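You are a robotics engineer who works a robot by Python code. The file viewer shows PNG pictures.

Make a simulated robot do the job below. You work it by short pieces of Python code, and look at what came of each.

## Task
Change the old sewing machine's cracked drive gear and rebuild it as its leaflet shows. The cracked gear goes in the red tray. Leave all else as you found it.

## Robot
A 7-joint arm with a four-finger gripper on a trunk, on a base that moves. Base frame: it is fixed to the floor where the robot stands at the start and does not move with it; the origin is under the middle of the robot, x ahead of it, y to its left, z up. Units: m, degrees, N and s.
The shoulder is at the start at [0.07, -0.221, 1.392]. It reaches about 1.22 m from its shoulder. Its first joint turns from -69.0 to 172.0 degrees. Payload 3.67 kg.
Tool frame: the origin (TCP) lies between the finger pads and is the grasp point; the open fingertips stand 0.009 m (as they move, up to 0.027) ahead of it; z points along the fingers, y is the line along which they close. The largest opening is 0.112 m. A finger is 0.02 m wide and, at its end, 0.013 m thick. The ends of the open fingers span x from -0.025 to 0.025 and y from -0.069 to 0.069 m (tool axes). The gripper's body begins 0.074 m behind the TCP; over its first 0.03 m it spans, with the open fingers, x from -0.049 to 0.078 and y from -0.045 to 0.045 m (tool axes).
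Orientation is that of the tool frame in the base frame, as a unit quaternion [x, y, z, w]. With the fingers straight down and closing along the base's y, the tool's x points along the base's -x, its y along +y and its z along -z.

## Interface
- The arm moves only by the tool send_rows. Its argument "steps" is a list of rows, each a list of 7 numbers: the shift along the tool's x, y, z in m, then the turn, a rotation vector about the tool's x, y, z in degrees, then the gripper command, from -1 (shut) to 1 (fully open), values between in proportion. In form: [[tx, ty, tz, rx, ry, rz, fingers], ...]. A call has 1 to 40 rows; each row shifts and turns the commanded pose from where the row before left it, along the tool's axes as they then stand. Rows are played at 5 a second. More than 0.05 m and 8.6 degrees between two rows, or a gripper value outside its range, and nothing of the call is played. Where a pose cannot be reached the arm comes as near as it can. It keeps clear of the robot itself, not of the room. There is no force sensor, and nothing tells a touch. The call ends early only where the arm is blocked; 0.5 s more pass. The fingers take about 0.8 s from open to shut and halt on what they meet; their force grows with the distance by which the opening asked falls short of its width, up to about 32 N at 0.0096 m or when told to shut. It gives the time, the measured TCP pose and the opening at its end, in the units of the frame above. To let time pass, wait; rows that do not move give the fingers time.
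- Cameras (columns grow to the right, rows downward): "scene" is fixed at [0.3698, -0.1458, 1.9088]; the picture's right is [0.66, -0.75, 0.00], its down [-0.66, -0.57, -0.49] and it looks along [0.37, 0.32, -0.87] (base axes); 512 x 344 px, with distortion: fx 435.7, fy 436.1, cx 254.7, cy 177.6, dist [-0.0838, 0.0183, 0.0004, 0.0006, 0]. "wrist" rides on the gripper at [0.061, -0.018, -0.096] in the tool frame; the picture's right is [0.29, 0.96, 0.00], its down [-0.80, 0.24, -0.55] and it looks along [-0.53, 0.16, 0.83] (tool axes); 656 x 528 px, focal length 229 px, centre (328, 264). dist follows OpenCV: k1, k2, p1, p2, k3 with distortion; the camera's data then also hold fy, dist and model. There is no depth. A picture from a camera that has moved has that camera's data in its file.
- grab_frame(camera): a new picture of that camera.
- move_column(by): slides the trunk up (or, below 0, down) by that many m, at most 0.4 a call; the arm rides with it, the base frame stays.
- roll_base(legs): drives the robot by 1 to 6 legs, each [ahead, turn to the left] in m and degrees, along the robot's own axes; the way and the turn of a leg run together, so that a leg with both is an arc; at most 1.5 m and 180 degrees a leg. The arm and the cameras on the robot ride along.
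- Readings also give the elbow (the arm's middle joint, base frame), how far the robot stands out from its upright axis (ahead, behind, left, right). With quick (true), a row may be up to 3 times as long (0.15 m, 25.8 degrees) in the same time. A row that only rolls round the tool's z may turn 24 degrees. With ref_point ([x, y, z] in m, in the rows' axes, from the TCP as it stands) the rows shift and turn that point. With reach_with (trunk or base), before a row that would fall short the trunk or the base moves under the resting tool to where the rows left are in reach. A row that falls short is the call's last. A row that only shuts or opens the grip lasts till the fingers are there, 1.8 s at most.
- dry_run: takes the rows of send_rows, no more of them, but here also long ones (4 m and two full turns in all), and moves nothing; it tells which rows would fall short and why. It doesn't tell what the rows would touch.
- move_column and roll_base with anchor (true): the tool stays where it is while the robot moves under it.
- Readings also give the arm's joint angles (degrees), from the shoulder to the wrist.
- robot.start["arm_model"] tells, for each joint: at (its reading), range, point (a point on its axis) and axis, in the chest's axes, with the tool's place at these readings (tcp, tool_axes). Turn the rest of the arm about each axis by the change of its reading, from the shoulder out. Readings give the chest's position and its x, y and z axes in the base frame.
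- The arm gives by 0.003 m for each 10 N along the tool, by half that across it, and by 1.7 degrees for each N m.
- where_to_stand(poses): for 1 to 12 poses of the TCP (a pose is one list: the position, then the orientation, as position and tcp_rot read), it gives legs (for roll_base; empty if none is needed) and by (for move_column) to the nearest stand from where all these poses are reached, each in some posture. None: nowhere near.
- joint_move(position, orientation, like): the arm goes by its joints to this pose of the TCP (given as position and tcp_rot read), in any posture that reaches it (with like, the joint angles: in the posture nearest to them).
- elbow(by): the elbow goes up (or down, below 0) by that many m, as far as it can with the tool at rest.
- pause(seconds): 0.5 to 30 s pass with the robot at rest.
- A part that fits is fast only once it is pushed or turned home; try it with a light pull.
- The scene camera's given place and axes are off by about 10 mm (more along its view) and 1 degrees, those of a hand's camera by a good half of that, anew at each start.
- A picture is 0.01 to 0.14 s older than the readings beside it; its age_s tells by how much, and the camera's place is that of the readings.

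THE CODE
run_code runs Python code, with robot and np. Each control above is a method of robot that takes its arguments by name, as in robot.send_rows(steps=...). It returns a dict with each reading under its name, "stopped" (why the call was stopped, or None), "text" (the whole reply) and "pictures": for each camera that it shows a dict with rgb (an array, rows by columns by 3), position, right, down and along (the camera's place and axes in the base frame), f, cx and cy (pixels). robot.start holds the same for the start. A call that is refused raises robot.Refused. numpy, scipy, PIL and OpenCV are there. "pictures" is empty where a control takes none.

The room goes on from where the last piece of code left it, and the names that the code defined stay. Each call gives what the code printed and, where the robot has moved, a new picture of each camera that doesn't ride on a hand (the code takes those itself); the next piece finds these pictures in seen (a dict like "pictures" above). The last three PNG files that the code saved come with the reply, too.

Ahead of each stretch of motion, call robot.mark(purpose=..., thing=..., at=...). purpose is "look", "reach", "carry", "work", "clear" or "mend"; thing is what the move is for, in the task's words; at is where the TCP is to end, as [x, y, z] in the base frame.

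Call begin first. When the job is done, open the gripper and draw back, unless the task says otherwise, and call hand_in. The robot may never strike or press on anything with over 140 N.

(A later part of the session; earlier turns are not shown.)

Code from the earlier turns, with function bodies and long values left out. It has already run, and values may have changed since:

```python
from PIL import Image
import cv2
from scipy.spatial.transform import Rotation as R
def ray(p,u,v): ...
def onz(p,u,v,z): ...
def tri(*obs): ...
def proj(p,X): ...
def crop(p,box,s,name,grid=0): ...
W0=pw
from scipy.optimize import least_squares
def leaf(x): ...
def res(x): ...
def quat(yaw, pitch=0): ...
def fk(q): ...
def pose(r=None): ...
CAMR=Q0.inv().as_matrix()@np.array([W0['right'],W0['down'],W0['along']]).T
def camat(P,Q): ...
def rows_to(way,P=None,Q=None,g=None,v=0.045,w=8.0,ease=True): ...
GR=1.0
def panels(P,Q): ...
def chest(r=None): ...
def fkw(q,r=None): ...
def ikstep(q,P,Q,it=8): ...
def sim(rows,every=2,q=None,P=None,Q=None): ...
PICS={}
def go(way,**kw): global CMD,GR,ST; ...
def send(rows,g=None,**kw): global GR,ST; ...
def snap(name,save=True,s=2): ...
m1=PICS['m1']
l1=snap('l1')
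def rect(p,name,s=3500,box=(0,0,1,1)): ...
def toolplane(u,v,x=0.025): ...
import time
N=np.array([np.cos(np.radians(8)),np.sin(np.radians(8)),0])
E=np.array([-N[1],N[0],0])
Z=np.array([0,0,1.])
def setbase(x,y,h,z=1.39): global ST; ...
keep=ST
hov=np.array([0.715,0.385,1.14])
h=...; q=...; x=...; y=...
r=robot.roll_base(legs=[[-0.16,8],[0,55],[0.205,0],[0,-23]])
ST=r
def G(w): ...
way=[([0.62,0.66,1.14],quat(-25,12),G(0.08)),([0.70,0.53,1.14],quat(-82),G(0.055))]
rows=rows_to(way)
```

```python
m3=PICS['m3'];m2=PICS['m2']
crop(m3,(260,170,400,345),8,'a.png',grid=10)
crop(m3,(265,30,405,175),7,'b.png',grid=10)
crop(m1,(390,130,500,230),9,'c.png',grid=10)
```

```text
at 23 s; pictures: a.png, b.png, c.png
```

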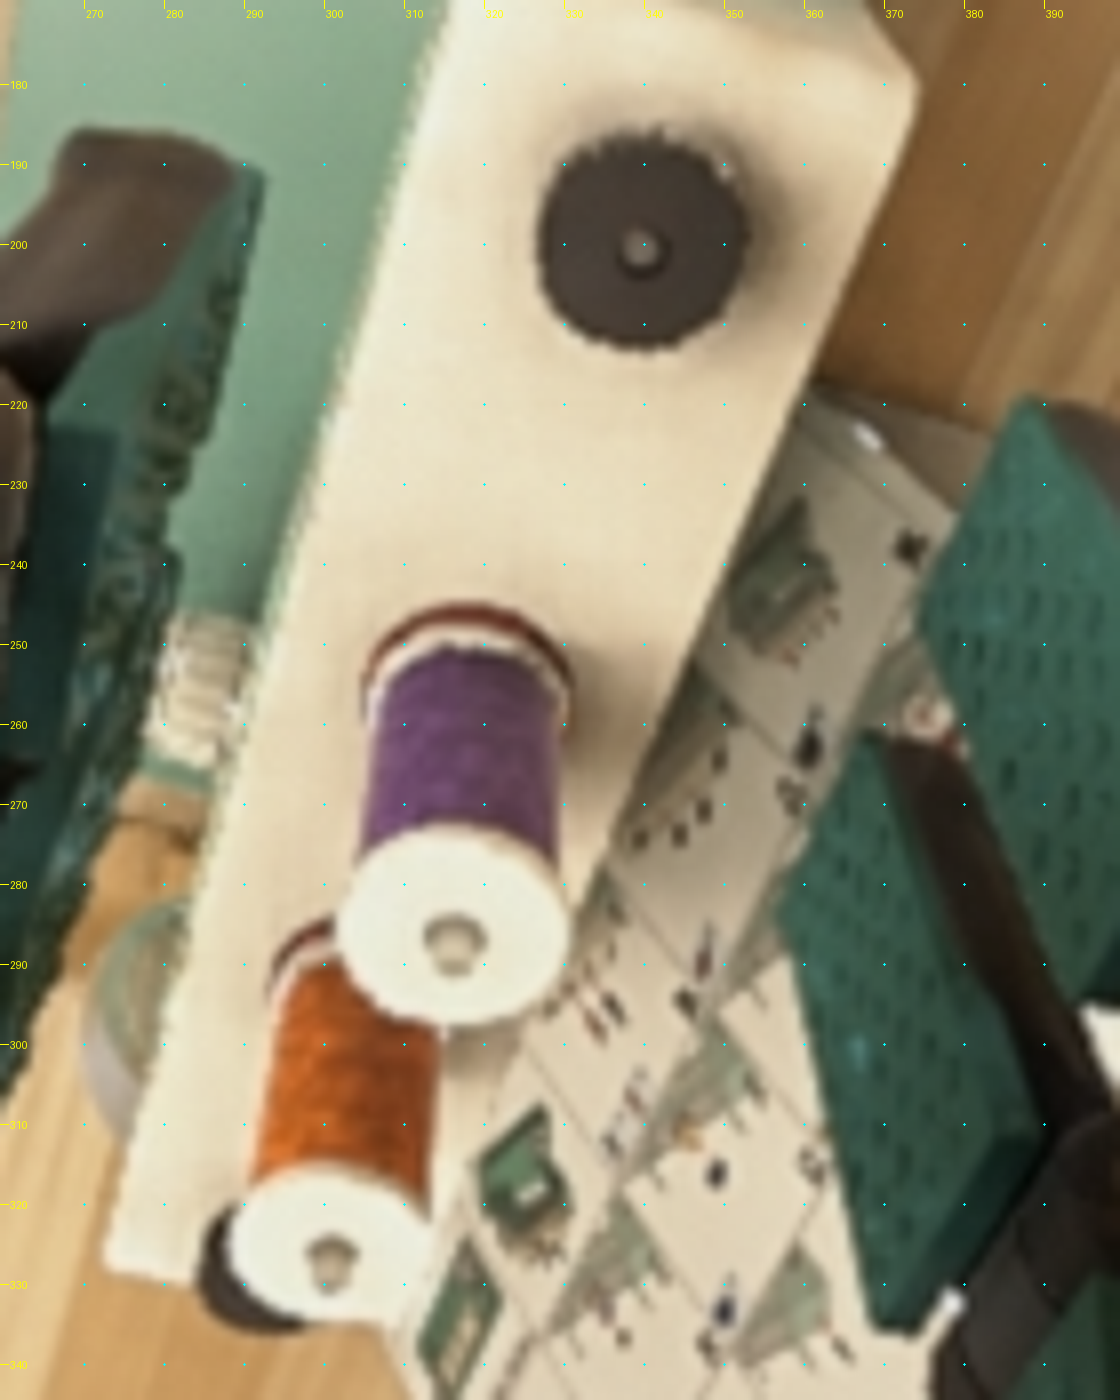

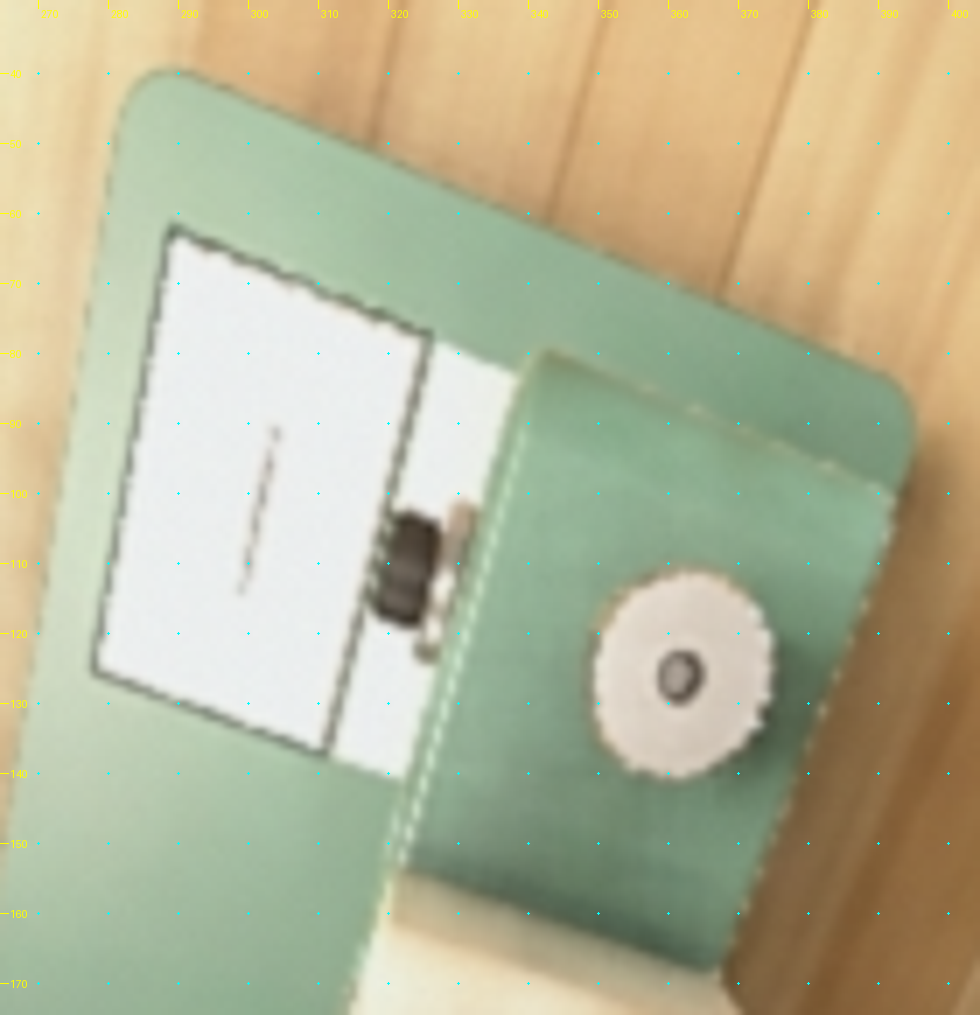

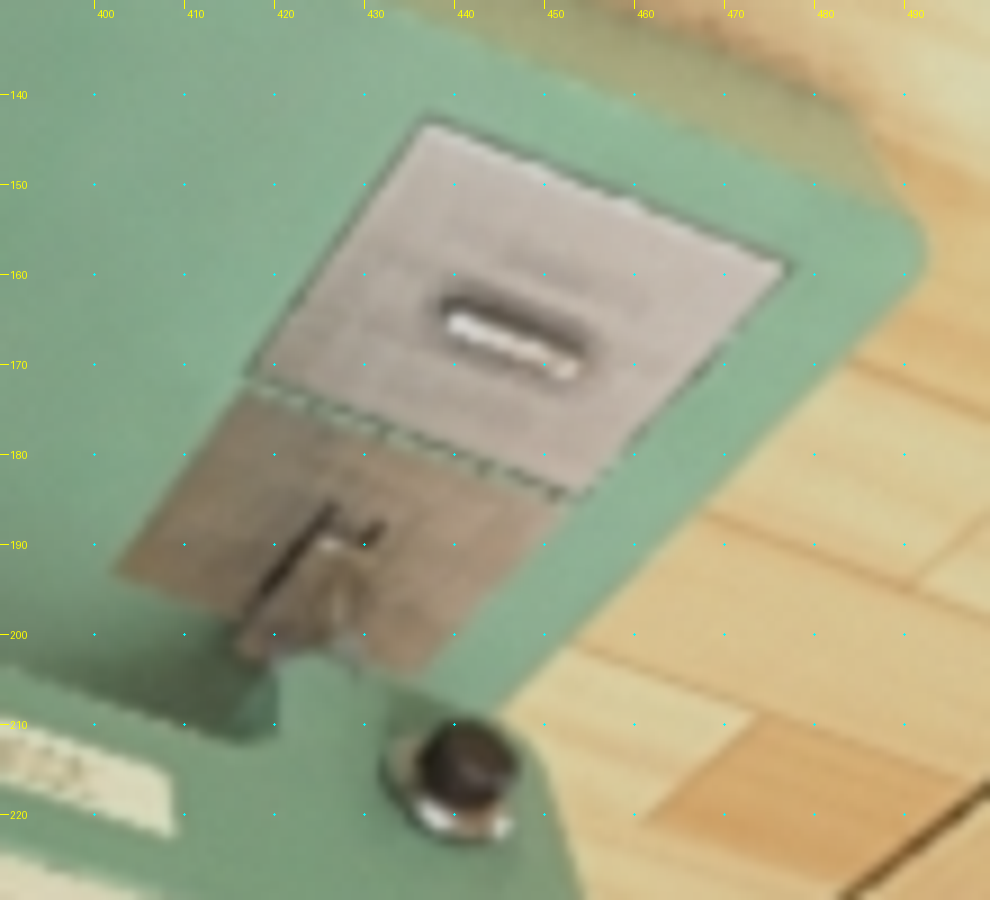

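```python
PICS['W0']=W0
CAL=np.zeros(7)
def cal(p,c=None):
    c=CAL if c is None else c
    M=np.array([p['right'],p['down'],p['along']]).T
    U,_,Vt=np.linalg.svd(M);M=U@Vt
    M2=M@R.from_rotvec(c[3:6]).as_matrix()
    o=dict(p);o.update(position=np.array(p['position'])+M@c[:3],right=M2[:,0],down=M2[:,1],along=M2[:,2],f=229.2*(1+c[6]),cx=327.5,cy=263.5)
    return o
OBS={'nutL':[('m1',400,277.3),('m3',339.6,201.2)],
'nutR':[('m1',264.4,240.7),('l1',537,201)],
'spP':[('m1',351.3,291.5),('m3',316.2,285.3)],
'spO':[('m1',306,281.2),('m3',300.8,325.2)],
'pl1':[('m1',436.7,142.4),('m3',278,125.3)],
'pl2':[('m1',477.6,158.8),('m3',289,61.8)],
'pl3':[('m1',453.3,185.2),('m3',326,77.4)],
'pl4':[('m1',416.8,171.3),('m3',311,137.2)],
'gear':[('m1',59,146),('l1',133.3,106.5),('W0',112.5,391)],
'leafBR':[('m1',135,129.5),('l1',222,58)],
'leafTL':[('m1',302,320.5),('m3',481,320.5)],
'cov':[('m1',263,184.5),('l1',519,79.5)],
'tabFL':[('m2',230,190),('m3',568,-0.1)][:1],
}
OBS.pop('tabFL')
def bundle(fs=0.002,verbose=True):
    global CAL,PT
    names=list(OBS)
    X0=np.array([tri(*[(cal(PICS[a]),u,v) for a,u,v in OBS[n]])[0] for n in names])
    def res(x):
        c=x[:7];X=x[7:].reshape(-1,3);cs={}
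        out=[c[:3]/0.005,c[3:6]/0.01,[c[6]/fs]]
        for n,Xi in zip(names,X):
            for a,u,v in OBS[n]:
                if a not in cs: cs[a]=cal(PICS[a],c)
                out.append((proj(cs[a],Xi)-[u,v])/0.5)
        return np.concatenate(out)
    r=least_squares(res,np.r_[CAL,X0.ravel()],loss='soft_l1',x_scale=0.01)
    CAL=r.x[:7];PT=dict(zip(names,r.x[7:].reshape(-1,3)))
    sd=np.sqrt(np.diag(np.linalg.inv(r.jac.T@r.jac)))
    print('CAL',CAL,'sd',sd[:7],'toolshift',CAMR@CAL[:3],'rms',np.sqrt(np.mean(r.fun[7:]**2))*.5)
    if verbose:
        for i,n in enumerate(names): print(n,PT[n],sd[7+3*i:10+3*i],[(proj(cal(PICS[a]),PT[n])-[u,v]).round(1).tolist() for a,u,v in OBS[n]])
bundle()
def toolplane(u,v,x=0.025):
    c=cal(camat(np.zeros(3),R.identity()));o,d=ray(c,u,v);return o+d*(x-o[0])/d[0]
for n,(u,v) in dict(tipL=(292.5,191),tipR=(387.5,218.5),tipL0=(226,183),tipR0=(447,245),baseL=(214,366),baseR=(505,411)).items(): print(n,toolplane(u,v))
for n,(u,v) in dict(tipRfar=(356.5,284),tipRfar0=(400.5,309)).items(): print(n,toolplane(u,v,-0.025))
```

```text
CAL [-0.0032  0.0009 -0.0014 -0.0035  0.0059  0.002  -0.0002] sd [0.0012 0.0044 0.0038 0.003  0.0027 0.0021 0.002 ] toolshift [-0.0009 -0.003  -0.0017] rms 0.19026081593023175
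nutL [0.7119 0.5237 1.0266] [0.0008 0.0024 0.006 ] [[-0.0, 0.0], [-0.0, -0.0]]
nutR [0.7412 0.3327 1.0219] [0.0037 0.0015 0.0051] [[-0.0, 0.7], [-0.0, -0.2]]
spP [0.72   0.4514 1.0684] [0.0009 0.0015 0.0055] [[-0.1, 0.1], [-0.0, -0.1]]
spO [0.7264 0.3931 1.0695] [0.001  0.0012 0.0054] [[-0.1, 0.1], [-0.0, -0.1]]
pl1 [0.6097 0.5344 0.8222] [0.0019 0.0027 0.0084] [[-0.0, 0.0], [-0.0, -0.0]]
pl2 [0.6004 0.6131 0.8218] [0.0021 0.0039 0.0085] [[0.1, -0.0], [0.0, 0.1]]
pl3 [0.6543 0.6189 0.823 ] [0.0014 0.0041 0.0086] [[0.4, -0.1], [0.2, 0.2]]
pl4 [0.6629 0.5409 0.8236] [0.0012 0.0028 0.0085] [[-0.1, 0.0], [-0.1, -0.1]]
gear [ 0.9905 -0.1431  0.7712] [0.0058 0.0036 0.0064] [[-0.7, 0.2], [0.4, -0.1], [0.1, -0.2]]
leafBR [0.8652 0.031  0.771 ] [0.0057 0.0025 0.008 ] [[0.1, 0.1], [-0.1, -0.1]]
leafTL [0.9543 0.458  1.0311] [0.0047 0.0021 0.0057] [[-0.0, 0.0], [-0.0, -0.0]]
cov [0.7156 0.3068 0.9496] [0.0037 0.0013 0.0054] [[-0.0, -0.3], [0.0, 0.1]]
tipL [ 0.025  -0.0272  0.0101]
tipR [0.025  0.0218 0.0108]
tipL0 [ 0.025  -0.0525 -0.004 ]
tipR0 [ 0.025   0.0498 -0.0023]
baseL [ 0.025  -0.0282 -0.0785]
baseR [ 0.025   0.0235 -0.0785]
tipRfar [-0.025   0.025   0.0187]
tipRfar0 [-0.025   0.0523  0.0037]
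at 23 s; pictures: none, as the robot has not moved
```

```python
crop(m2,(140,165,250,310),7,'a.png',grid=10)
crop(m2,(385,235,520,385),7,'b.png',grid=10)
crop(m3,(340,205,470,385),6,'c.png',grid=10)
```

```text
at 23 s; pictures: a.png, b.png, c.png
```

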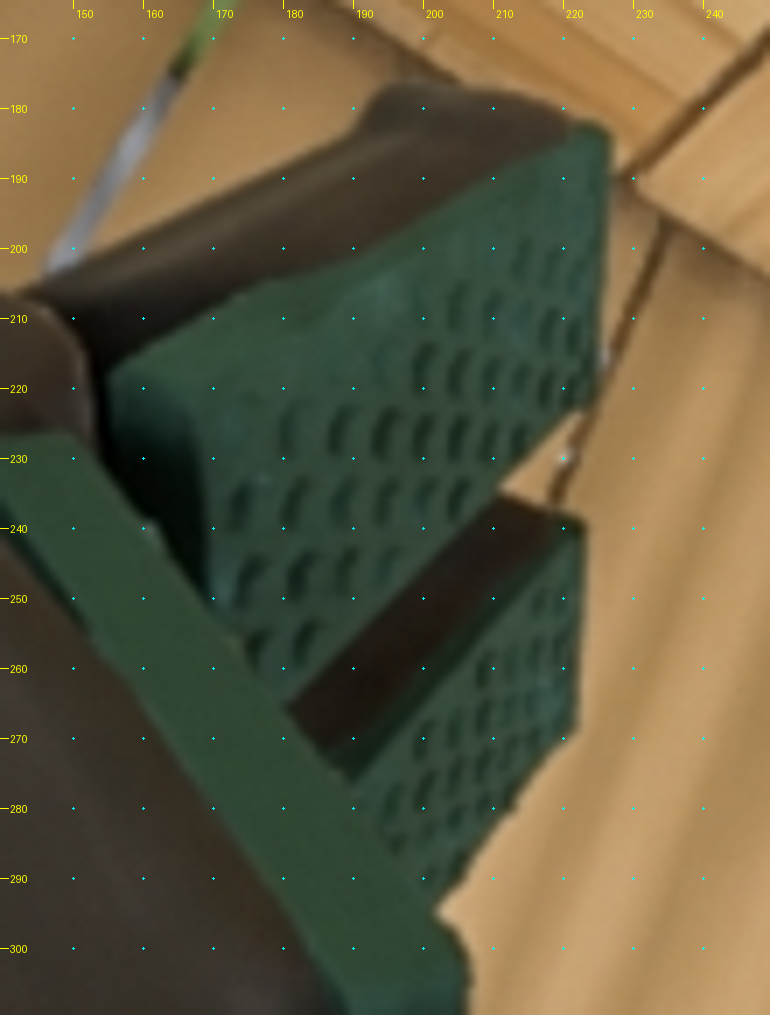

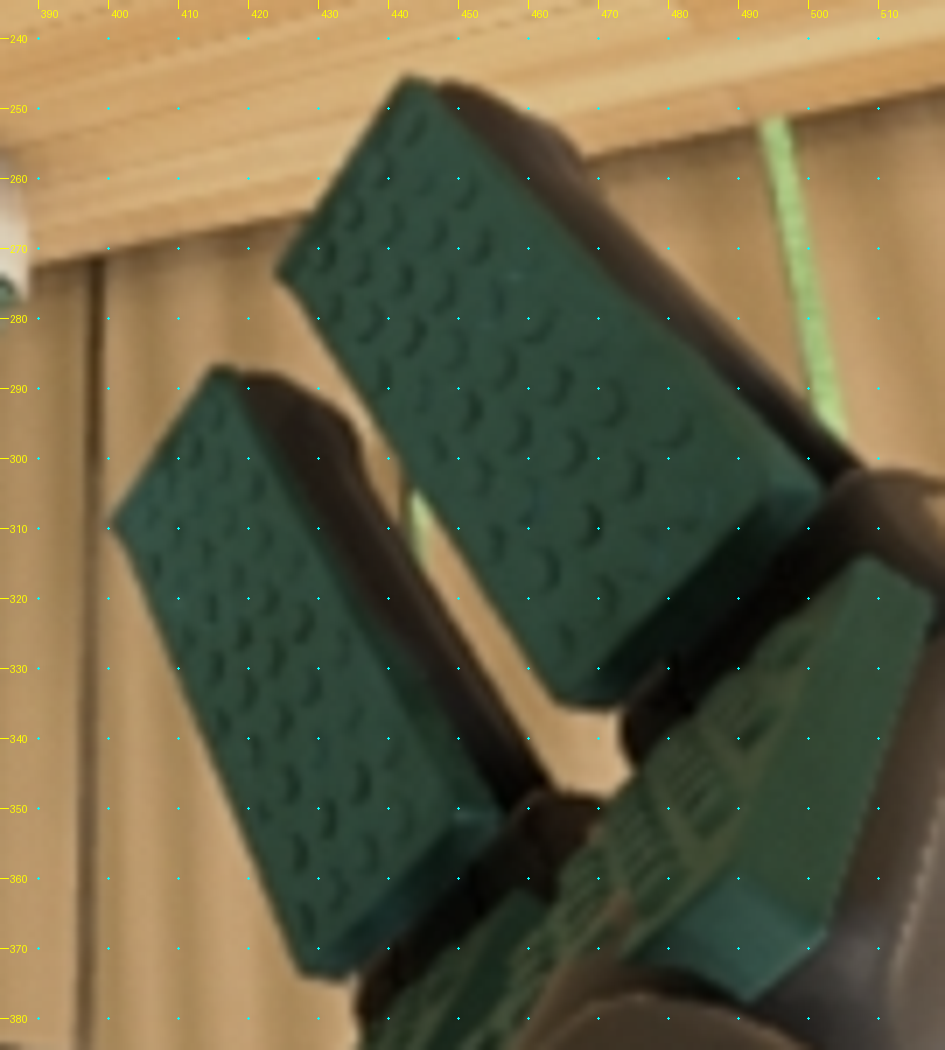

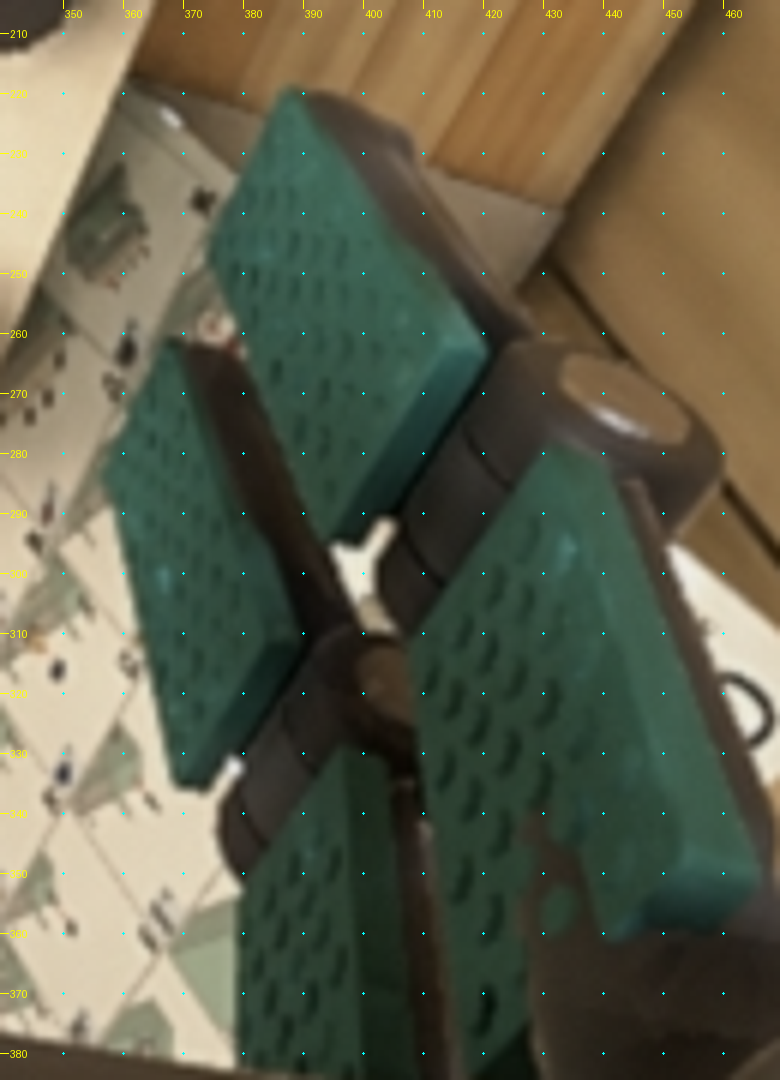

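```python
FING=[(0.1121,0,[(-1,'a',1,226.8,183.5),(-1,'b',1,224,221),(-1,'b',-1,223.3,239.5),(-1,'a',-1,222,268.5),(1,'a',1,442,245.3),(1,'b',1,423.8,273),(1,'b',-1,414.5,287),(1,'a',-1,400.3,309)]),
(0.0545,1,[(-1,'a',1,292.5,191),(1,'a',1,386.5,219),(1,'b',1,374,245.5),(1,'a',-1,356.5,284)])]
CT=camat(np.zeros(3),R.identity())
def bundle(fs=0.002,verbose=True,extra=None):
    global CAL,PT,FP
    names=list(OBS)
    X0=np.array([tri(*[(cal(PICS[a]),u,v) for a,u,v in OBS[n]])[0] for n in names])
    def res(x):
        c=x[:7];fp=x[7:12];X=x[12:].reshape(-1,3);cs={}
        out=[c[:3]/0.005,c[3:6]/0.01,[c[6]/fs],[(fp[0]-0.024)/0.001,(fp[1]-0.006)/0.002,(fp[2]-0.009)/0.001,fp[4]/0.0007]]
        ct=cal(CT,c)
        for w,k,L in FING:
            for sy,ab,sx,u,v in L:
                out.append((proj(ct,[sx*(fp[0] if ab=='a' else fp[1]),sy*(w/2+fp[4]),fp[2+k]])-[u,v])/0.7)
        for n,Xi in zip(names,X):
            for a,u,v in OBS[n]:
                if a not in cs: cs[a]=cal(PICS[a],c)
                out.append((proj(cs[a],Xi)-[u,v])/0.5)
        if extra: out.append(extra(dict(zip(names,X))))
        return np.concatenate(out)
    r=least_squares(res,np.r_[CAL,0.024,0.006,0.009,0.02,0,X0.ravel()],loss='soft_l1',x_scale=0.01)
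    CAL=r.x[:7];FP=r.x[7:12];PT=dict(zip(names,r.x[12:].reshape(-1,3)))
    sd=np.sqrt(np.diag(np.linalg.inv(r.jac.T@r.jac)))
    print('CAL',CAL,'sd',sd[:7],'toolshift',CAMR@CAL[:3],'FP',FP,'fing res',(r.fun[11:35]*.7).round(1))
    if verbose:
        for i,n in enumerate(names): print(n,PT[n],sd[12+3*i:15+3*i],[(proj(cal(PICS[a]),PT[n])-[u,v]).round(1).tolist() for a,u,v in OBS[n]])
bundle()
```

```text
CAL [-0.0015 -0.003  -0.0034 -0.0037  0.0056  0.0007  0.0005] sd [0.0003 0.0008 0.0014 0.0025 0.0013 0.0014 0.002 ] toolshift [ 0.0038 -0.0027 -0.0012] FP [0.0246 0.0056 0.0096 0.0257 0.0002] fing res [-0.2 -0.1  0.4 -0.1  0.   0.3 -0.3 -0.1  0.4  0.1  0.3 -0.1  0.2  0.1
 -0.  -0.2  0.5  0.3  0.2 -0.  -0.5  1.2 -0.4 -0.7]
nutL [0.7124 0.5268 1.0209] [0.0005 0.0006 0.0013] [[-0.3, 0.1], [-0.1, -0.2]]
nutR [0.7372 0.3323 1.0194] [0.0014 0.0007 0.0014] [[-0.0, 0.4], [-0.0, -0.2]]
spP [0.7207 0.4531 1.0637] [0.0006 0.0007 0.0013] [[-0.5, 0.3], [-0.1, -0.4]]
spO [0.7272 0.3938 1.065 ] [0.0006 0.0008 0.0013] [[-0.4, 0.3], [-0.1, -0.5]]
pl1 [0.6079 0.5376 0.8128] [0.0009 0.001  0.0025] [[0.0, -0.0], [0.0, 0.0]]
pl2 [0.5984 0.6179 0.8121] [0.001  0.0014 0.0025] [[0.2, -0.0], [0.1, 0.1]]
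pl3 [0.6534 0.6239 0.8133] [0.0009 0.0015 0.0028] [[0.5, -0.1], [0.2, 0.2]]
pl4 [0.6622 0.5443 0.814 ] [0.0008 0.0011 0.0027] [[-0.1, 0.0], [-0.0, -0.1]]
gear [ 0.9848 -0.1407  0.7717] [0.0039 0.0033 0.0044] [[-0.5, 0.3], [0.1, -0.1], [0.3, -0.2]]
leafBR [0.86   0.0324 0.7715] [0.0039 0.0027 0.0057] [[0.2, 0.3], [-0.2, -0.2]]
leafTL [0.9598 0.4601 1.0258] [0.0021 0.0009 0.0018] [[-0.2, 0.2], [-0.0, -0.1]]
cov [0.7118 0.3064 0.9475] [0.0014 0.0007 0.0017] [[-0.0, -0.3], [0.0, 0.1]]
at 23 s; pictures: none, as the robot has not moved
```

```python
from PIL import ImageDraw
print(ST['tcp_rot'],ST['position'],repr(m3['position']),[float(x) for x in m3['right']])
for k in ('m1','l1','m2','m3'):
    p=PICS[k];print(k,p['Q'].inv().apply(p['position']-p['P']),(p['Q'].inv().as_matrix()@np.array([p['right'],p['down'],p['along']]).T).T.ravel())
def over(p,circles,box,s,name,pts=()):
    c=cal(p);crop(p,box,s,name,grid=10);im=Image.open(name);d=ImageDraw.Draw(im)
    for X,rad,col in circles:
        for t in np.linspace(0,2*np.pi,40,endpoint=False):
            u=proj(c,np.array(X)+rad*np.array([np.cos(t),np.sin(t),0]));x,y=(u[0]-box[0]+.5)*s,(u[1]-box[1]+.5)*s;d.ellipse([x-1.2,y-1.2,x+1.2,y+1.2],fill=col)
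    for X,col in pts:
        u=proj(c,X);x,y=(u[0]-box[0]+.5)*s,(u[1]-box[1]+.5)*s;d.line([x-5,y,x+5,y],fill=col);d.line([x,y-5,x,y+5],fill=col)
    im.save(name)
def at(X,z): return np.array([X[0],X[1],z])
C=[(PT['nutL'],0.013,'lime'),(PT['nutR'],0.013,'lime'),(at(PT['nutR'],1.012),0.013,'red'),(at(PT['nutL'],1.012),0.013,'red'),(PT['spP'],0.0135,'blue'),(PT['spO'],0.0135,'blue'),(at(PT['spP'],1.012),0.0145,'cyan'),(at(PT['spO'],1.012),0.0145,'cyan')]
over(l1,C,(490,160,656,300),6,'a.png');over(m1,C,(245,220,420,305),6,'b.png')
# table height by photo-consistency
def ortho(p,n0,n1,e0,e1,z,res=0.001):
    c=cal(p);ns=np.arange(n1,n0,-res);es=np.arange(e1,e0,-res)
    X=ns[:,None,None]*N+es[None,:,None]*E+z*Z-c['position']
    d=X@c['along'];u=c['cx']+c['f']*(X@c['right'])/d;v=c['cy']+c['f']*(X@c['down'])/d
    return cv2.remap(p['rgb'],u.astype('f'),v.astype('f'),cv2.INTER_CUBIC)
def ncc(a,b):
    f=lambda x:(lambda g:cv2.GaussianBlur(g,(0,0),1.5)-cv2.GaussianBlur(g,(0,0),8))(x.astype('f').mean(2))
    a,b=f(a),f(b);return float((a*b).sum()/np.sqrt((a*a).sum()*(b*b).sum()))
for z in np.arange(0.754,0.776,0.002):
    print(round(z,3),round(ncc(ortho(m1,0.52,0.62,0.3,0.55,z),ortho(m3,0.52,0.62,0.3,0.55,z)),3),round(ncc(ortho(m1,0.86,1.0,-0.24,-0.14,z),ortho(l1,0.86,1.0,-0.24,-0.14,z)),3))
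```

```text
[0.658, 0.753, -0.001, -0.001] [0.699, 0.5295, 1.1431] array([0.6734, 0.5859, 1.24  ]) [0.9099, 0.4148, -0.0026]
m1 [ 0.0603 -0.0187 -0.0963] [ 0.2897  0.9571 -0.0001 -0.7974  0.2412 -0.553  -0.5294  0.1602  0.8331]
l1 [ 0.0606 -0.0167 -0.096 ] [ 0.2874  0.9578  0.004  -0.7977  0.2416 -0.5526 -0.5302  0.1557  0.8334]
m2 [ 0.061  -0.0179 -0.097 ] [ 0.2878  0.9577  0.0024 -0.7974  0.241  -0.5531 -0.5303  0.1574  0.8331]
m3 [ 0.0593 -0.0181 -0.0968] [ 0.2891  0.9573 -0.     -0.7962  0.2404 -0.5553 -0.5316  0.1605  0.8316]
0.754 -0.039 0.005
0.756 -0.009 0.03
0.758 0.027 0.053
0.76 0.069 0.067
0.762 0.107 0.079
0.764 0.133 0.087
0.766 0.14 0.089
0.768 0.138 0.088
0.77 0.138 0.085
0.772 0.14 0.079
0.774 0.142 0.069
0.776 0.139 0.06
at 23 s; pictures: a.png, b.png
```

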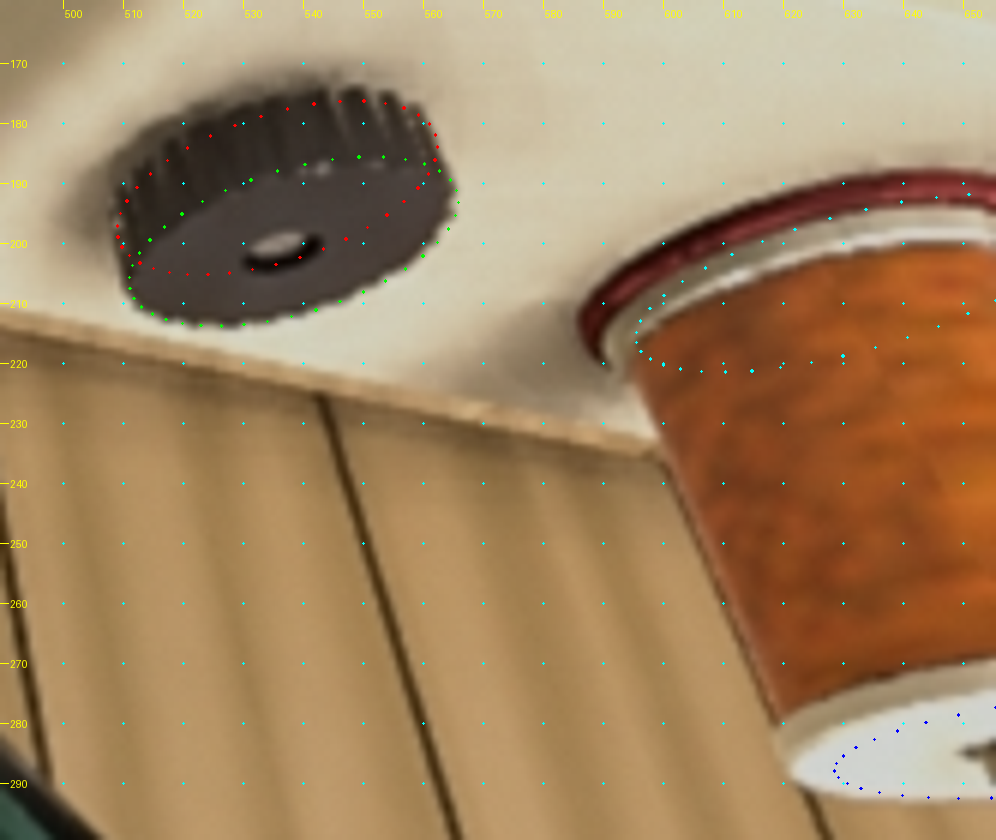

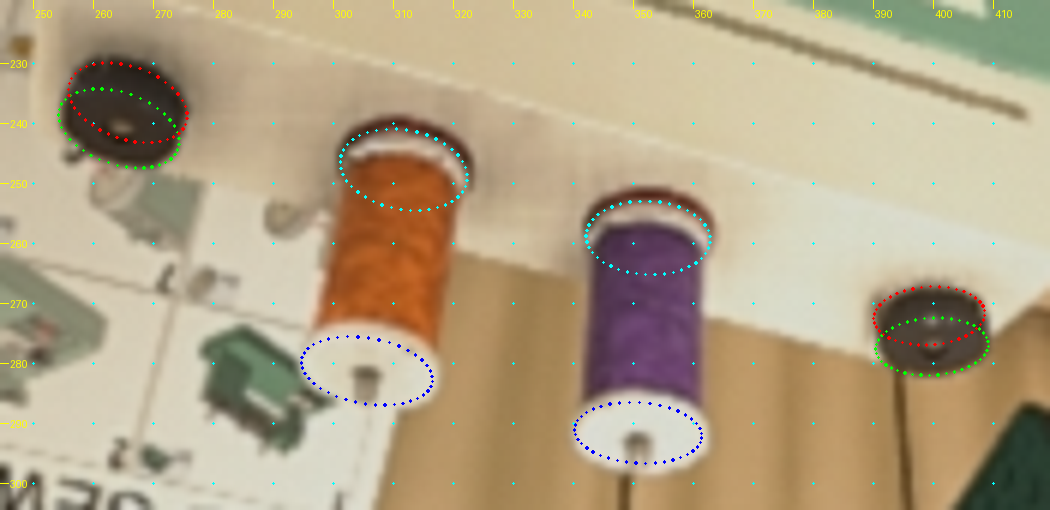

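```python
CAMt=np.array([0.0606,-0.0182,-0.0965]);CAMR=np.array([[0.2877,0.9577,0],[-0.7978,0.2397,-0.5532],[-0.5298,0.1592,0.8330]]).T
U,_,Vt=np.linalg.svd(CAMR);CAMR=U@Vt;CT=camat(np.zeros(3),R.identity())
def ypr(Q): return (Q*R.from_quat([0,1,0,0]).inv()).as_euler('ZYX',degrees=True).round(2)
def snap(name=None,save=False,s=2):
    time.sleep(0.35)
    p=robot.grab_frame(camera='wrist')['pictures']['wrist']
    M=np.array([p['right'],p['down'],p['along']]).T
    Q=R.from_matrix(M@CAMR.T);p['Q']=Q;p['P']=np.array(p['position'])-Q.apply(CAMt);p['w']=ST['gripper_width']
    if name: PICS[name]=p
    if save: crop(p,(0,0,656,528),s,'w.png',grid=40)
    return p
def meas():
    p=snap();return p['P'],p['Q']
def smooth(way,P,Q,g,v=0.045,rad=0.04,v0=0.012,v1=0.006,acc=0.012,w=8.0):
    """way: (pos,rot,grip[,vmax[,corner radius]]) ; rounded corners, eased speed"""
    Ps=[np.array(P)]+[np.array(a[0],float) for a in way];Qs=[Q]+[a[1] for a in way];gs=[g]+[a[2] for a in way]
    vs=[a[3] if len(a)>3 and a[3] else v for a in way];n=len(way)
    rvs=[(Qs[i].inv()*Qs[i+1]).as_rotvec(degrees=True) for i in range(n)]
    L=[np.linalg.norm(Ps[i+1]-Ps[i]) for i in range(n)]
    ss=np.linspace(0,n,n*200+1);X=[]
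    lin=lambda s:(lambda i:Ps[i]+(Ps[i+1]-Ps[i])*(s-i))(min(int(s),n-1))
    rr=[0]+[min(way[i-1][4] if len(way[i-1])>4 else rad,L[i-1]*.5,L[i]*.5) for i in range(1,n)]+[0]
    for s in ss:
        k=int(round(s));x=lin(s)
        if 0<k<n and rr[k]>1e-5:
            a,b=rr[k]/L[k-1],rr[k]/L[k]
            if k-a<s<k+b:
                t=0.5*(s-(k-a))/a if s<k else 0.5+0.5*(s-k)/b
                x=(1-t)**2*lin(k-a)+2*t*(1-t)*Ps[k]+t*t*lin(k+b)
        X.append(x)
    X=np.array(X);ds=np.linalg.norm(np.diff(X,axis=0),axis=1)+1e-9;seg=np.minimum(ss[:-1].astype(int),n-1)
    vm=np.array(vs)[seg].astype(float);vm[0]=min(vm[0],v0);vm[-1]=min(vm[-1],v1)
    for i in range(1,len(vm)): vm[i]=min(vm[i],np.sqrt(vm[i-1]**2+2*acc*ds[i]))
    for i in range(len(vm)-2,-1,-1): vm[i]=min(vm[i],np.sqrt(vm[i+1]**2+2*acc*ds[i]))
    dt=np.maximum(ds/vm,np.array([np.linalg.norm(r) for r in rvs])[seg]/200/w);T=np.r_[0,np.cumsum(dt)];m=max(1,int(np.ceil(T[-1])))
    rows=[];P=Ps[0]
    for t in np.linspace(0,T[-1],m+1)[1:]:
        s=np.interp(t,T,ss);i=min(int(s),n-1);Pn=np.array([np.interp(t,T,X[:,j]) for j in range(3)]);Qn=Qs[i]*R.from_rotvec(rvs[i]*(s-i),degrees=True)
        rows.append([float(x) for x in np.r_[Q.inv().apply(Pn-P),(Q.inv()*Qn).as_rotvec(degrees=True),gs[i]+(gs[i+1]-gs[i])*(s-i)]]);P,Q=Pn,Qn
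    return rows
def send(rows,**kw):
    global ST,GR,CMD
    for i in range(0,len(rows),40):
        r=robot.send_rows(steps=rows[i:i+40],**kw);ST=r
        if r['stopped']: print('STOPPED',r['stopped']);break
    GR=rows[-1][6]
    P,Q=CMD
    for rw in rows: P=P+Q.apply(rw[:3]);Q=Q*R.from_rotvec(rw[3:6],degrees=True)
    Pm,Qm=meas();CMD=(Pm,Qm) if r['stopped'] else (P,Q)
    print('t',r['clock'],'P',Pm,'err mm',((Pm-P)*1000).round(1),'read',((np.array(r['position'])-P)*1000).round(1),'ypr',ypr(Qm),'w',r['gripper_width'],'q',np.round(r['joint angles']).astype(int).tolist(),'elb',np.round(r['elbow'],2))
    if r['stopped']: raise RuntimeError('stopped')
    return r
def rebase():
    global CMD;CMD=meas()
def go(way,dry=False,**kw):
    rows=smooth(way,CMD[0],CMD[1],GR,**kw)
    if dry: return rows
    if len(rows)>6:
        d=robot.dry_run(steps=rows[:40])['text']
        if not d.startswith('every row'): print(d);raise RuntimeError('dry')
    return send(rows)
def grip(g): return send([[0,0,0,0,0,0,g]])
Y0=-83;QV=quat(Y0)
rebase();print(CMD[0],ypr(CMD[1]))
robot.mark(purpose="reach",thing="purple spool",at=[0.7212,0.4531,1.052])
go([([0.7212,0.4531,1.125],QV,GR,None,0.025),([0.7212,0.4531,1.052],QV,GR,0.02)])
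p=snap('g1');over(p,C,(220,130,480,390),4,'a.png')
```

```text
[0.6995 0.5281 1.1436] [-82.22  -0.12  -0.12]
t 24.7 P [0.7202 0.4537 1.0505] err mm [-1.   0.6 -1.5] read [-0.6 -0.1  0.6] ypr [-83.04   0.2    0.15] w 0.0545 q [88, 80, 78, 125, 81, 78, -5] elb [ 0.7  -0.02  1.37]
at 25 s; pictures: scene, a.png
```

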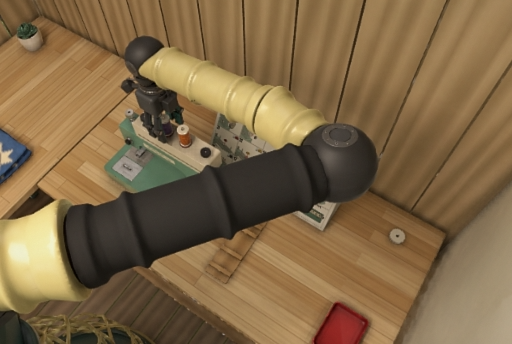

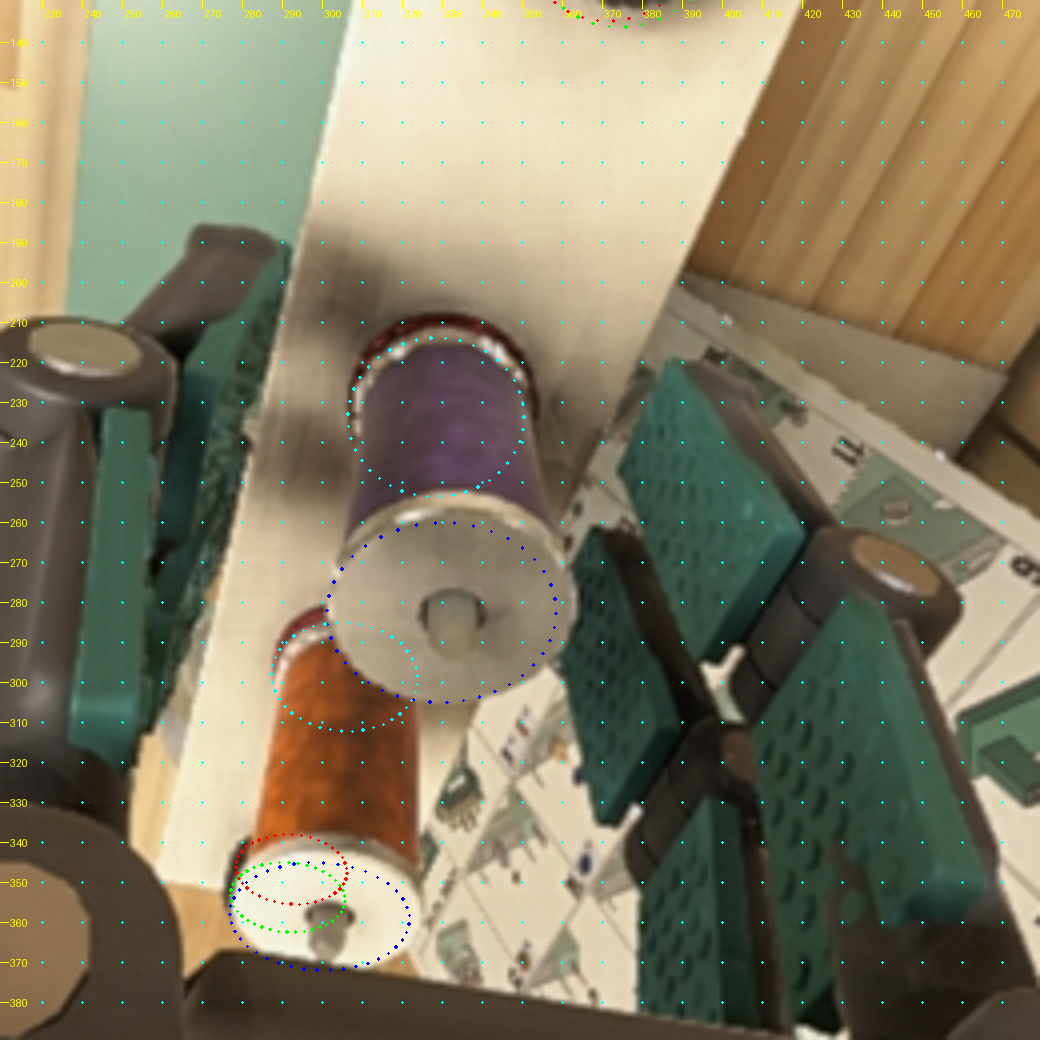

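```python
g=robot.grab_frame(camera='wrist');print({k:v for k,v in g.items() if k!='pictures'});pp=g['pictures']['wrist'];print(pp['position'],pp['right'],pp['age_s'],PICS['g1']['position'],PICS['g1']['right'])
print(ST['text'])
r=robot.pause(seconds=0.5);print(r['text']);print(meas()[0],ypr(meas()[1]),ypr(R.from_quat(r['tcp_rot'])))
print(fkw(r['joint angles'],r)[0],fkw(ST['joint angles'],ST)[0])
crop(PICS['g1'],(320,50,440,160),7,'a.png',grid=10)
```

```text
{'stopped': None, 'text': 'taken', 'taken': ''}
[0.6946 0.5113 1.1472] [0.9158 0.4017 0.0035] 0.131 [0.6946 0.5113 1.1472] [0.9158 0.4017 0.0035]
clock: 24.7
position: [0.7206, 0.453, 1.0526]
tcp_rot: [0.662, 0.749, 0.002, -0.001]
gripper_width: 0.0545
joint angles: [88.1, 79.8, 77.8, 125.0, 81.4, 78.5, -4.9]
elbow: [0.6994, -0.0174, 1.3736]
joints allow a turn about the tool's z of: [170.0, -160.0]
trunk travel left (down, up): [-0.836, 0.004]
robot x, y, heading: [0.0396, 0.3418, 45.9]
stands out: [0.61, 0.28, 0.3, 0.813]
chest position: [0.0402, 0.3456, 1.3828]
chest axes: [[0.6946, 0.7194, -0.0003], [-0.7194, 0.6946, 0.0008], [0.0008, -0.0003, 1.0]]
clock: 25.2
position: [0.7207, 0.453, 1.0527]
tcp_rot: [0.662, 0.749, 0.002, -0.001]
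gripper_width: 0.0545
joint angles: [88.1, 79.8, 77.8, 124.9, 81.4, 78.4, -4.9]
elbow: [0.699, -0.0177, 1.3729]
trunk travel left (down, up): [-0.832, 0.008]
robot x, y, heading: [0.0396, 0.3418, 45.9]
stands out: [0.61, 0.28, 0.3, 0.813]
chest position: [0.0399, 0.3448, 1.3833]
chest axes: [[0.6945, 0.7195, -0.0002], [-0.7195, 0.6945, 0.0007], [0.0007, -0.0004, 1.0]]
[0.7203 0.4537 1.0506] [-83.04   0.18   0.14] [-82.94   0.24   0.1 ]
[0.7198 0.4533 1.0502] [0.7192 0.4537 1.0497]
at 25 s; pictures: scene, a.png
```

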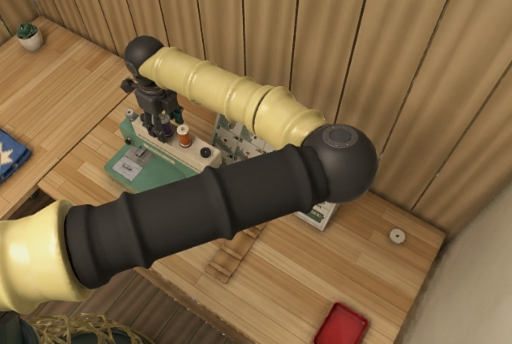

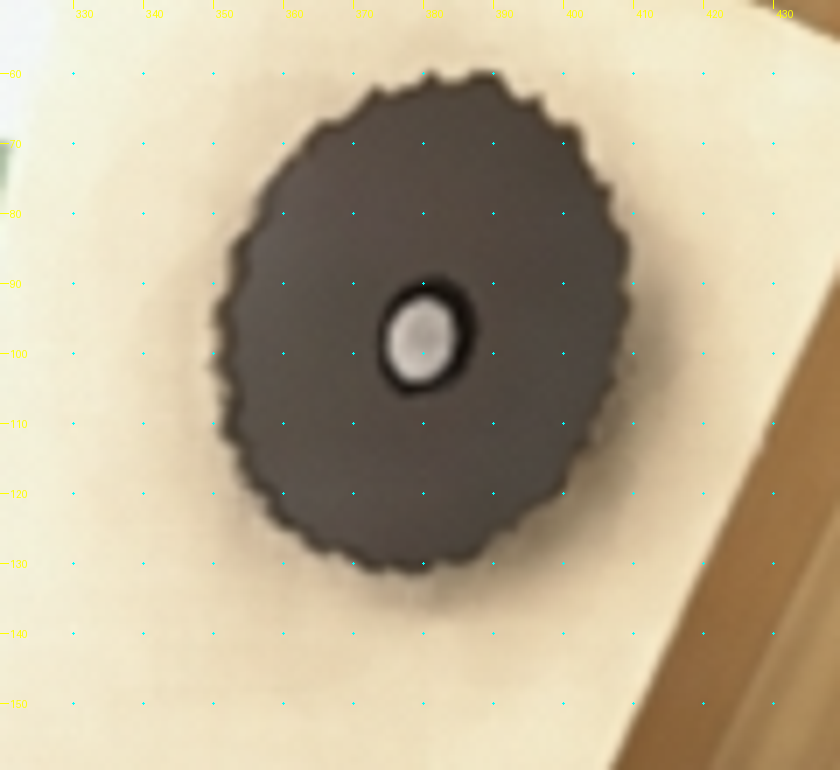

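```python
from scipy.ndimage import map_coordinates
def projm(c,X):
    X=np.asarray(X)-c['position'];d=X@c['along']
    return np.stack([c['cx']+c['f']*(X@c['right'])/d,c['cy']+c['f']*(X@c['down'])/d],-1)
def withpose(p,P,Q):
    o=dict(p);o.update(camat(P,Q));o['P'],o['Q']=P,Q;return o
def ring(X,rad,ts): return np.array(X)+rad*np.stack([np.cos(ts),np.sin(ts),0*ts],-1)
def edges(p,X,rad,angs=(0,360),span=3.0,n=72):
    c=cal(p);ts=np.radians(np.linspace(angs[0],angs[1],n,endpoint=False))
    u=projm(c,ring(X,rad,ts));tg=projm(c,ring(X,rad,ts+0.01))-projm(c,ring(X,rad,ts-0.01));nn=np.stack([tg[:,1],-tg[:,0]],-1);nn/=np.linalg.norm(nn,axis=1)[:,None]
    s=np.arange(-span-.5,span+.51,0.125);pts=u[:,None]+s[None,:,None]*nn[:,None]
    im=cv2.GaussianBlur(p['rgb'].astype('f'),(0,0),0.5)
    I=np.stack([map_coordinates(im[...,k],[pts[...,1],pts[...,0]],order=3,mode='nearest') for k in range(3)],-1)
    g=np.linalg.norm(I[:,8:]-I[:,:-8],axis=-1);k=g.argmax(1);st=g.max(1);ok=(k>0)&(k<g.shape[1]-1)&(st>6)
    return (u+s[4:-4][k][:,None]*nn)[ok]
def circres(p,uv,X,rad):
    c=cal(p);d=((uv[:,0]-c['cx'])/c['f'])[:,None]*c['right']+((uv[:,1]-c['cy'])/c['f'])[:,None]*c['down']+c['along']
    Y=c['position']+d*((X[2]-c['position'][2])/d[:,2])[:,None]
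    return np.linalg.norm(Y[:,:2]-X[:2],axis=1)-rad
def fitc(ps,X,rad,free='xyr',angs=(0,360),span=3.0,it=3):
    ps=ps if isinstance(ps,list) else [ps];angs=angs if isinstance(angs,list) else [angs]*len(ps)
    x=np.r_[X,rad].astype(float);idx=['xyzr'.index(k) for k in free]
    for i in range(it):
        uvs=[edges(p,x[:3],x[3],a,span if i==0 else min(span,2)) for p,a in zip(ps,angs)]
        def res(y):
            z=x.copy();z[idx]=y;return np.concatenate([circres(p,uv,z[:3],z[3]) for p,uv in zip(ps,uvs)])/0.0003
        r=least_squares(res,x[idx],loss='cauchy',x_scale=0.001);x[idx]=r.x
    print('  fit',x[:3],'r %.4f'%x[3],'n',[len(u) for u in uvs],'mad %.2f mm'%(np.median(abs(r.fun))*.3))
    return x[:3],x[3]
g1=withpose(PICS['g1'],*CMD);PICS['g1']=g1
a=fitc(g1,onz(cal(g1),332.5,280.5,1.0645),0.0145,angs=(130,410))
b=fitc(g1,onz(cal(g1),380,97,1.020),0.013)
c=fitc(g1,onz(cal(g1),301,356,1.0645),0.0145)
fitc([g1,m3],b[0],0.013,'xyzr');fitc([g1,m3,m1],a[0],0.0145,'xyzr');fitc([g1,m3,m1],c[0],0.0145,'xyzr')
over(g1,[(*a,'lime'),(*b,'lime'),(*c,'lime')],(260,50,440,390),3,'a.png')
```

```text
fit [0.7226 0.4536 1.0645] r 0.0148 n [61] mad 0.11 mm
  fit [0.7133 0.5284 1.02  ] r 0.0133 n [72] mad 0.16 mm
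  fit [0.7295 0.3924 1.0645] r 0.0147 n [68] mad 0.26 mm
  fit [0.7124 0.528  1.0235] r 0.0129 n [72, 71] mad 0.26 mm
  fit [0.722  0.4536 1.0641] r 0.0155 n [62, 65, 67] mad 0.52 mm
  fit [0.7287 0.3928 1.0654] r 0.0154 n [50, 69, 40] mad 0.56 mm
at 25 s; pictures: a.png
```

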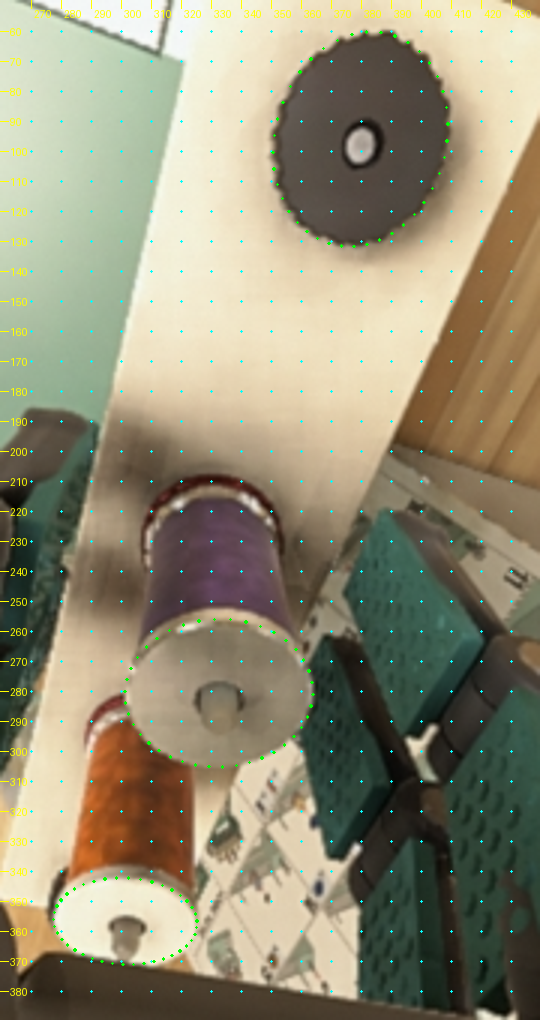

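```python
LOG=[]
def send(rows,**kw):
    global ST,GR,CMD
    for i in range(0,len(rows),40):
        r=robot.send_rows(steps=rows[i:i+40],**kw);ST=r
        if r['stopped']: print('STOPPED',r['stopped']);break
    GR=rows[-1][6]
    P,Q=CMD
    for rw in rows: P=P+Q.apply(rw[:3]);Q=Q*R.from_rotvec(rw[3:6],degrees=True)
    Pm,Qm=meas();Pr,Qr=pose();CMD=((Pm+Pr)/2,Qm) if r['stopped'] else (P,Q)
    LOG.append((P,Q,Pm,Qm,Pr,Qr))
    print('t',r['clock'],'cmd',P,'cam',((Pm-P)*1000).round(1),'read',((Pr-P)*1000).round(1),'ypr',ypr(Qm),'w',r['gripper_width'],'q',np.round(r['joint angles']).astype(int).tolist(),'elb',np.round(r['elbow'],2))
    if r['stopped']: raise RuntimeError('stopped')
    return r
def pic(name,box=None,s=3,f='a.png'):
    p=snap();p['Pm'],p['Qm']=p['P'],p['Q'];p=withpose(p,*CMD);PICS[name]=p
    if box: crop(p,box,s,f,grid=20)
    return p
def ne(n,e,z): return n*N+e*E+z*Z
SEAT={'spP':np.array([0.7226,0.4536,1.052]),'spO':np.array([0.7295,0.3930,1.052])}
go([(SEAT['spP'],QV,G(0.04))])
grip(G(0.021))
pic('spP_held')
robot.mark(purpose="carry",thing="purple spool",at=ne(0.70,-0.17,0.805).tolist())
go([(SEAT['spP']+0.075*Z,QV,GR,0.018)])
pic('spP_up',(200,60,480,390),3);
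```

```text
t 26.0 cmd [0.7226 0.4536 1.052 ] cam [-1.3  0.4 -2.2] read [-0.7 -0.4 -1.6] ypr [-83.07   0.23  -0.04] w 0.0397 q [88, 80, 78, 125, 82, 78, -5] elb [ 0.7  -0.02  1.37]
t 26.6 cmd [0.7226 0.4536 1.052 ] cam [-0.4 -0.3 -1.3] read [-0.9  0.6 -1.4] ypr [-82.99  -0.08   0.17] w 0.0272 q [88, 80, 78, 125, 82, 79, -5] elb [ 0.7  -0.02  1.37]
t 28.0 cmd [0.7226 0.4536 1.127 ] cam [-1.7  0.2 -0.6] read [-1.7  0.3 -1.7] ypr [-82.95  -0.07   0.27] w 0.0272 q [93, 81, 81, 126, 87, 85, -6] elb [ 0.7  -0.03  1.4 ]
at 28 s; pictures: scene, a.png
```

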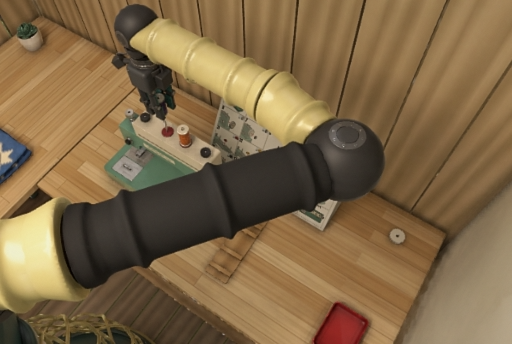

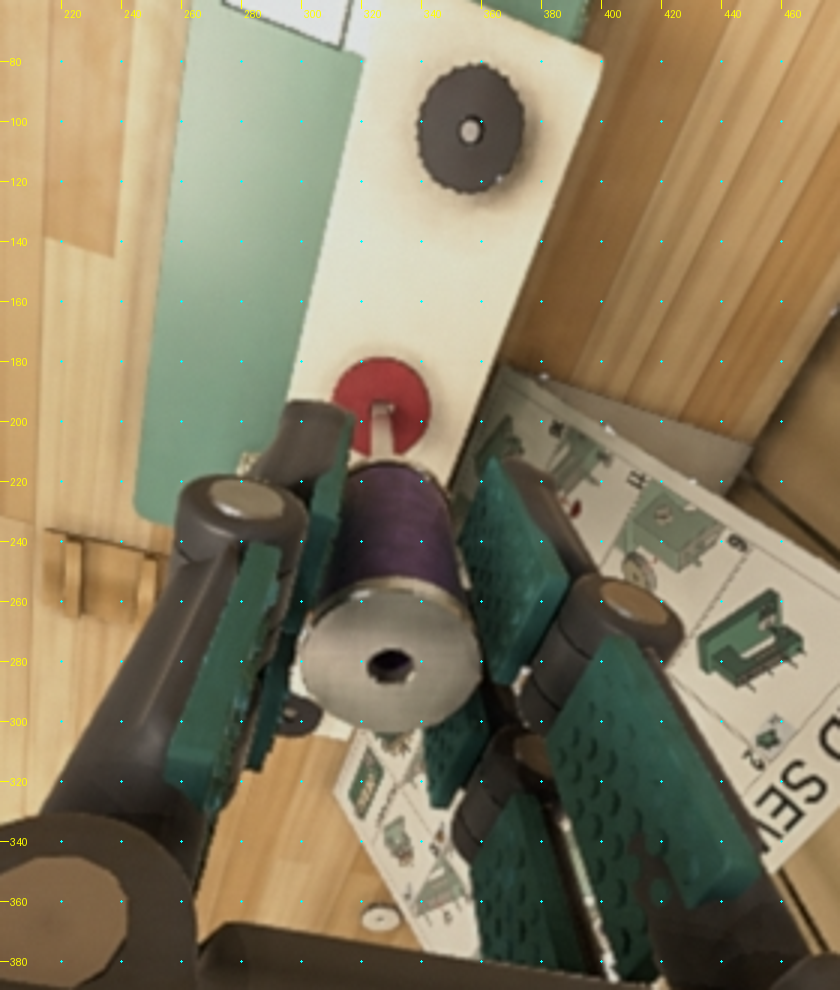

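```python
for k in ('spP_held','spP_up'):
    p=PICS[k];X,_=fitc(p,p['P']+0.0125*Z,0.015,'xyz',angs=(150,390));print(k,(X-p['P'])*1000)
REST={'spP':ne(0.70,-0.165,0.805)}
T=REST['spP']
way=[([0.73,0.22,1.127],QV,GR,None,0.08),(at(T,0.90),QV,GR,None,0.06),(at(T,0.815),QV,GR,0.025)]
sim(go(way,dry=True),5)
go(way);pic('t1',(0,0,656,400),2);
```

```text
fit [0.7231 0.4529 1.0624] r 0.0150 n [64] mad 0.16 mm
spP_held [ 0.4886 -0.7306 10.3783]
  fit [0.7224 0.4541 1.1387] r 0.0150 n [67] mad 0.15 mm
spP_up [-0.1508  0.4811 11.7411]
1 [0.721 0.437 1.125] [ 93.  83.  81. 127.  86.  85.  -7.] elb [ 0.69 -0.04  1.39] 0.0
6 [0.727 0.24  1.117] [ 93. 108.  80. 131.  85.  85. -27.] elb [ 0.53 -0.2   1.38] 0.0
11 [0.721 0.06  0.997] [ 88. 123.  68. 124.  77.  70. -48.] elb [ 0.4  -0.26  1.38] 0.0
16 [ 0.715 -0.064  0.869] [ 90. 125.  53. 110.  75.  55. -61.] elb [ 0.38 -0.26  1.37] 0.0
19 [ 0.715 -0.065  0.812] [ 93. 122.  44. 106.  74.  50. -60.] elb [ 0.41 -0.25  1.35] 0.0
t 33.0 cmd [ 0.7162 -0.066   0.815 ] cam [-1.9  1.7  0.1] read [-0.2  2.1 -0.3] ypr [-83.02  -0.09   0.31] w 0.0272 q [91, 122, 47, 109, 72, 50, -57] elb [ 0.4  -0.26  1.36]
at 33 s; pictures: scene, a.png
```

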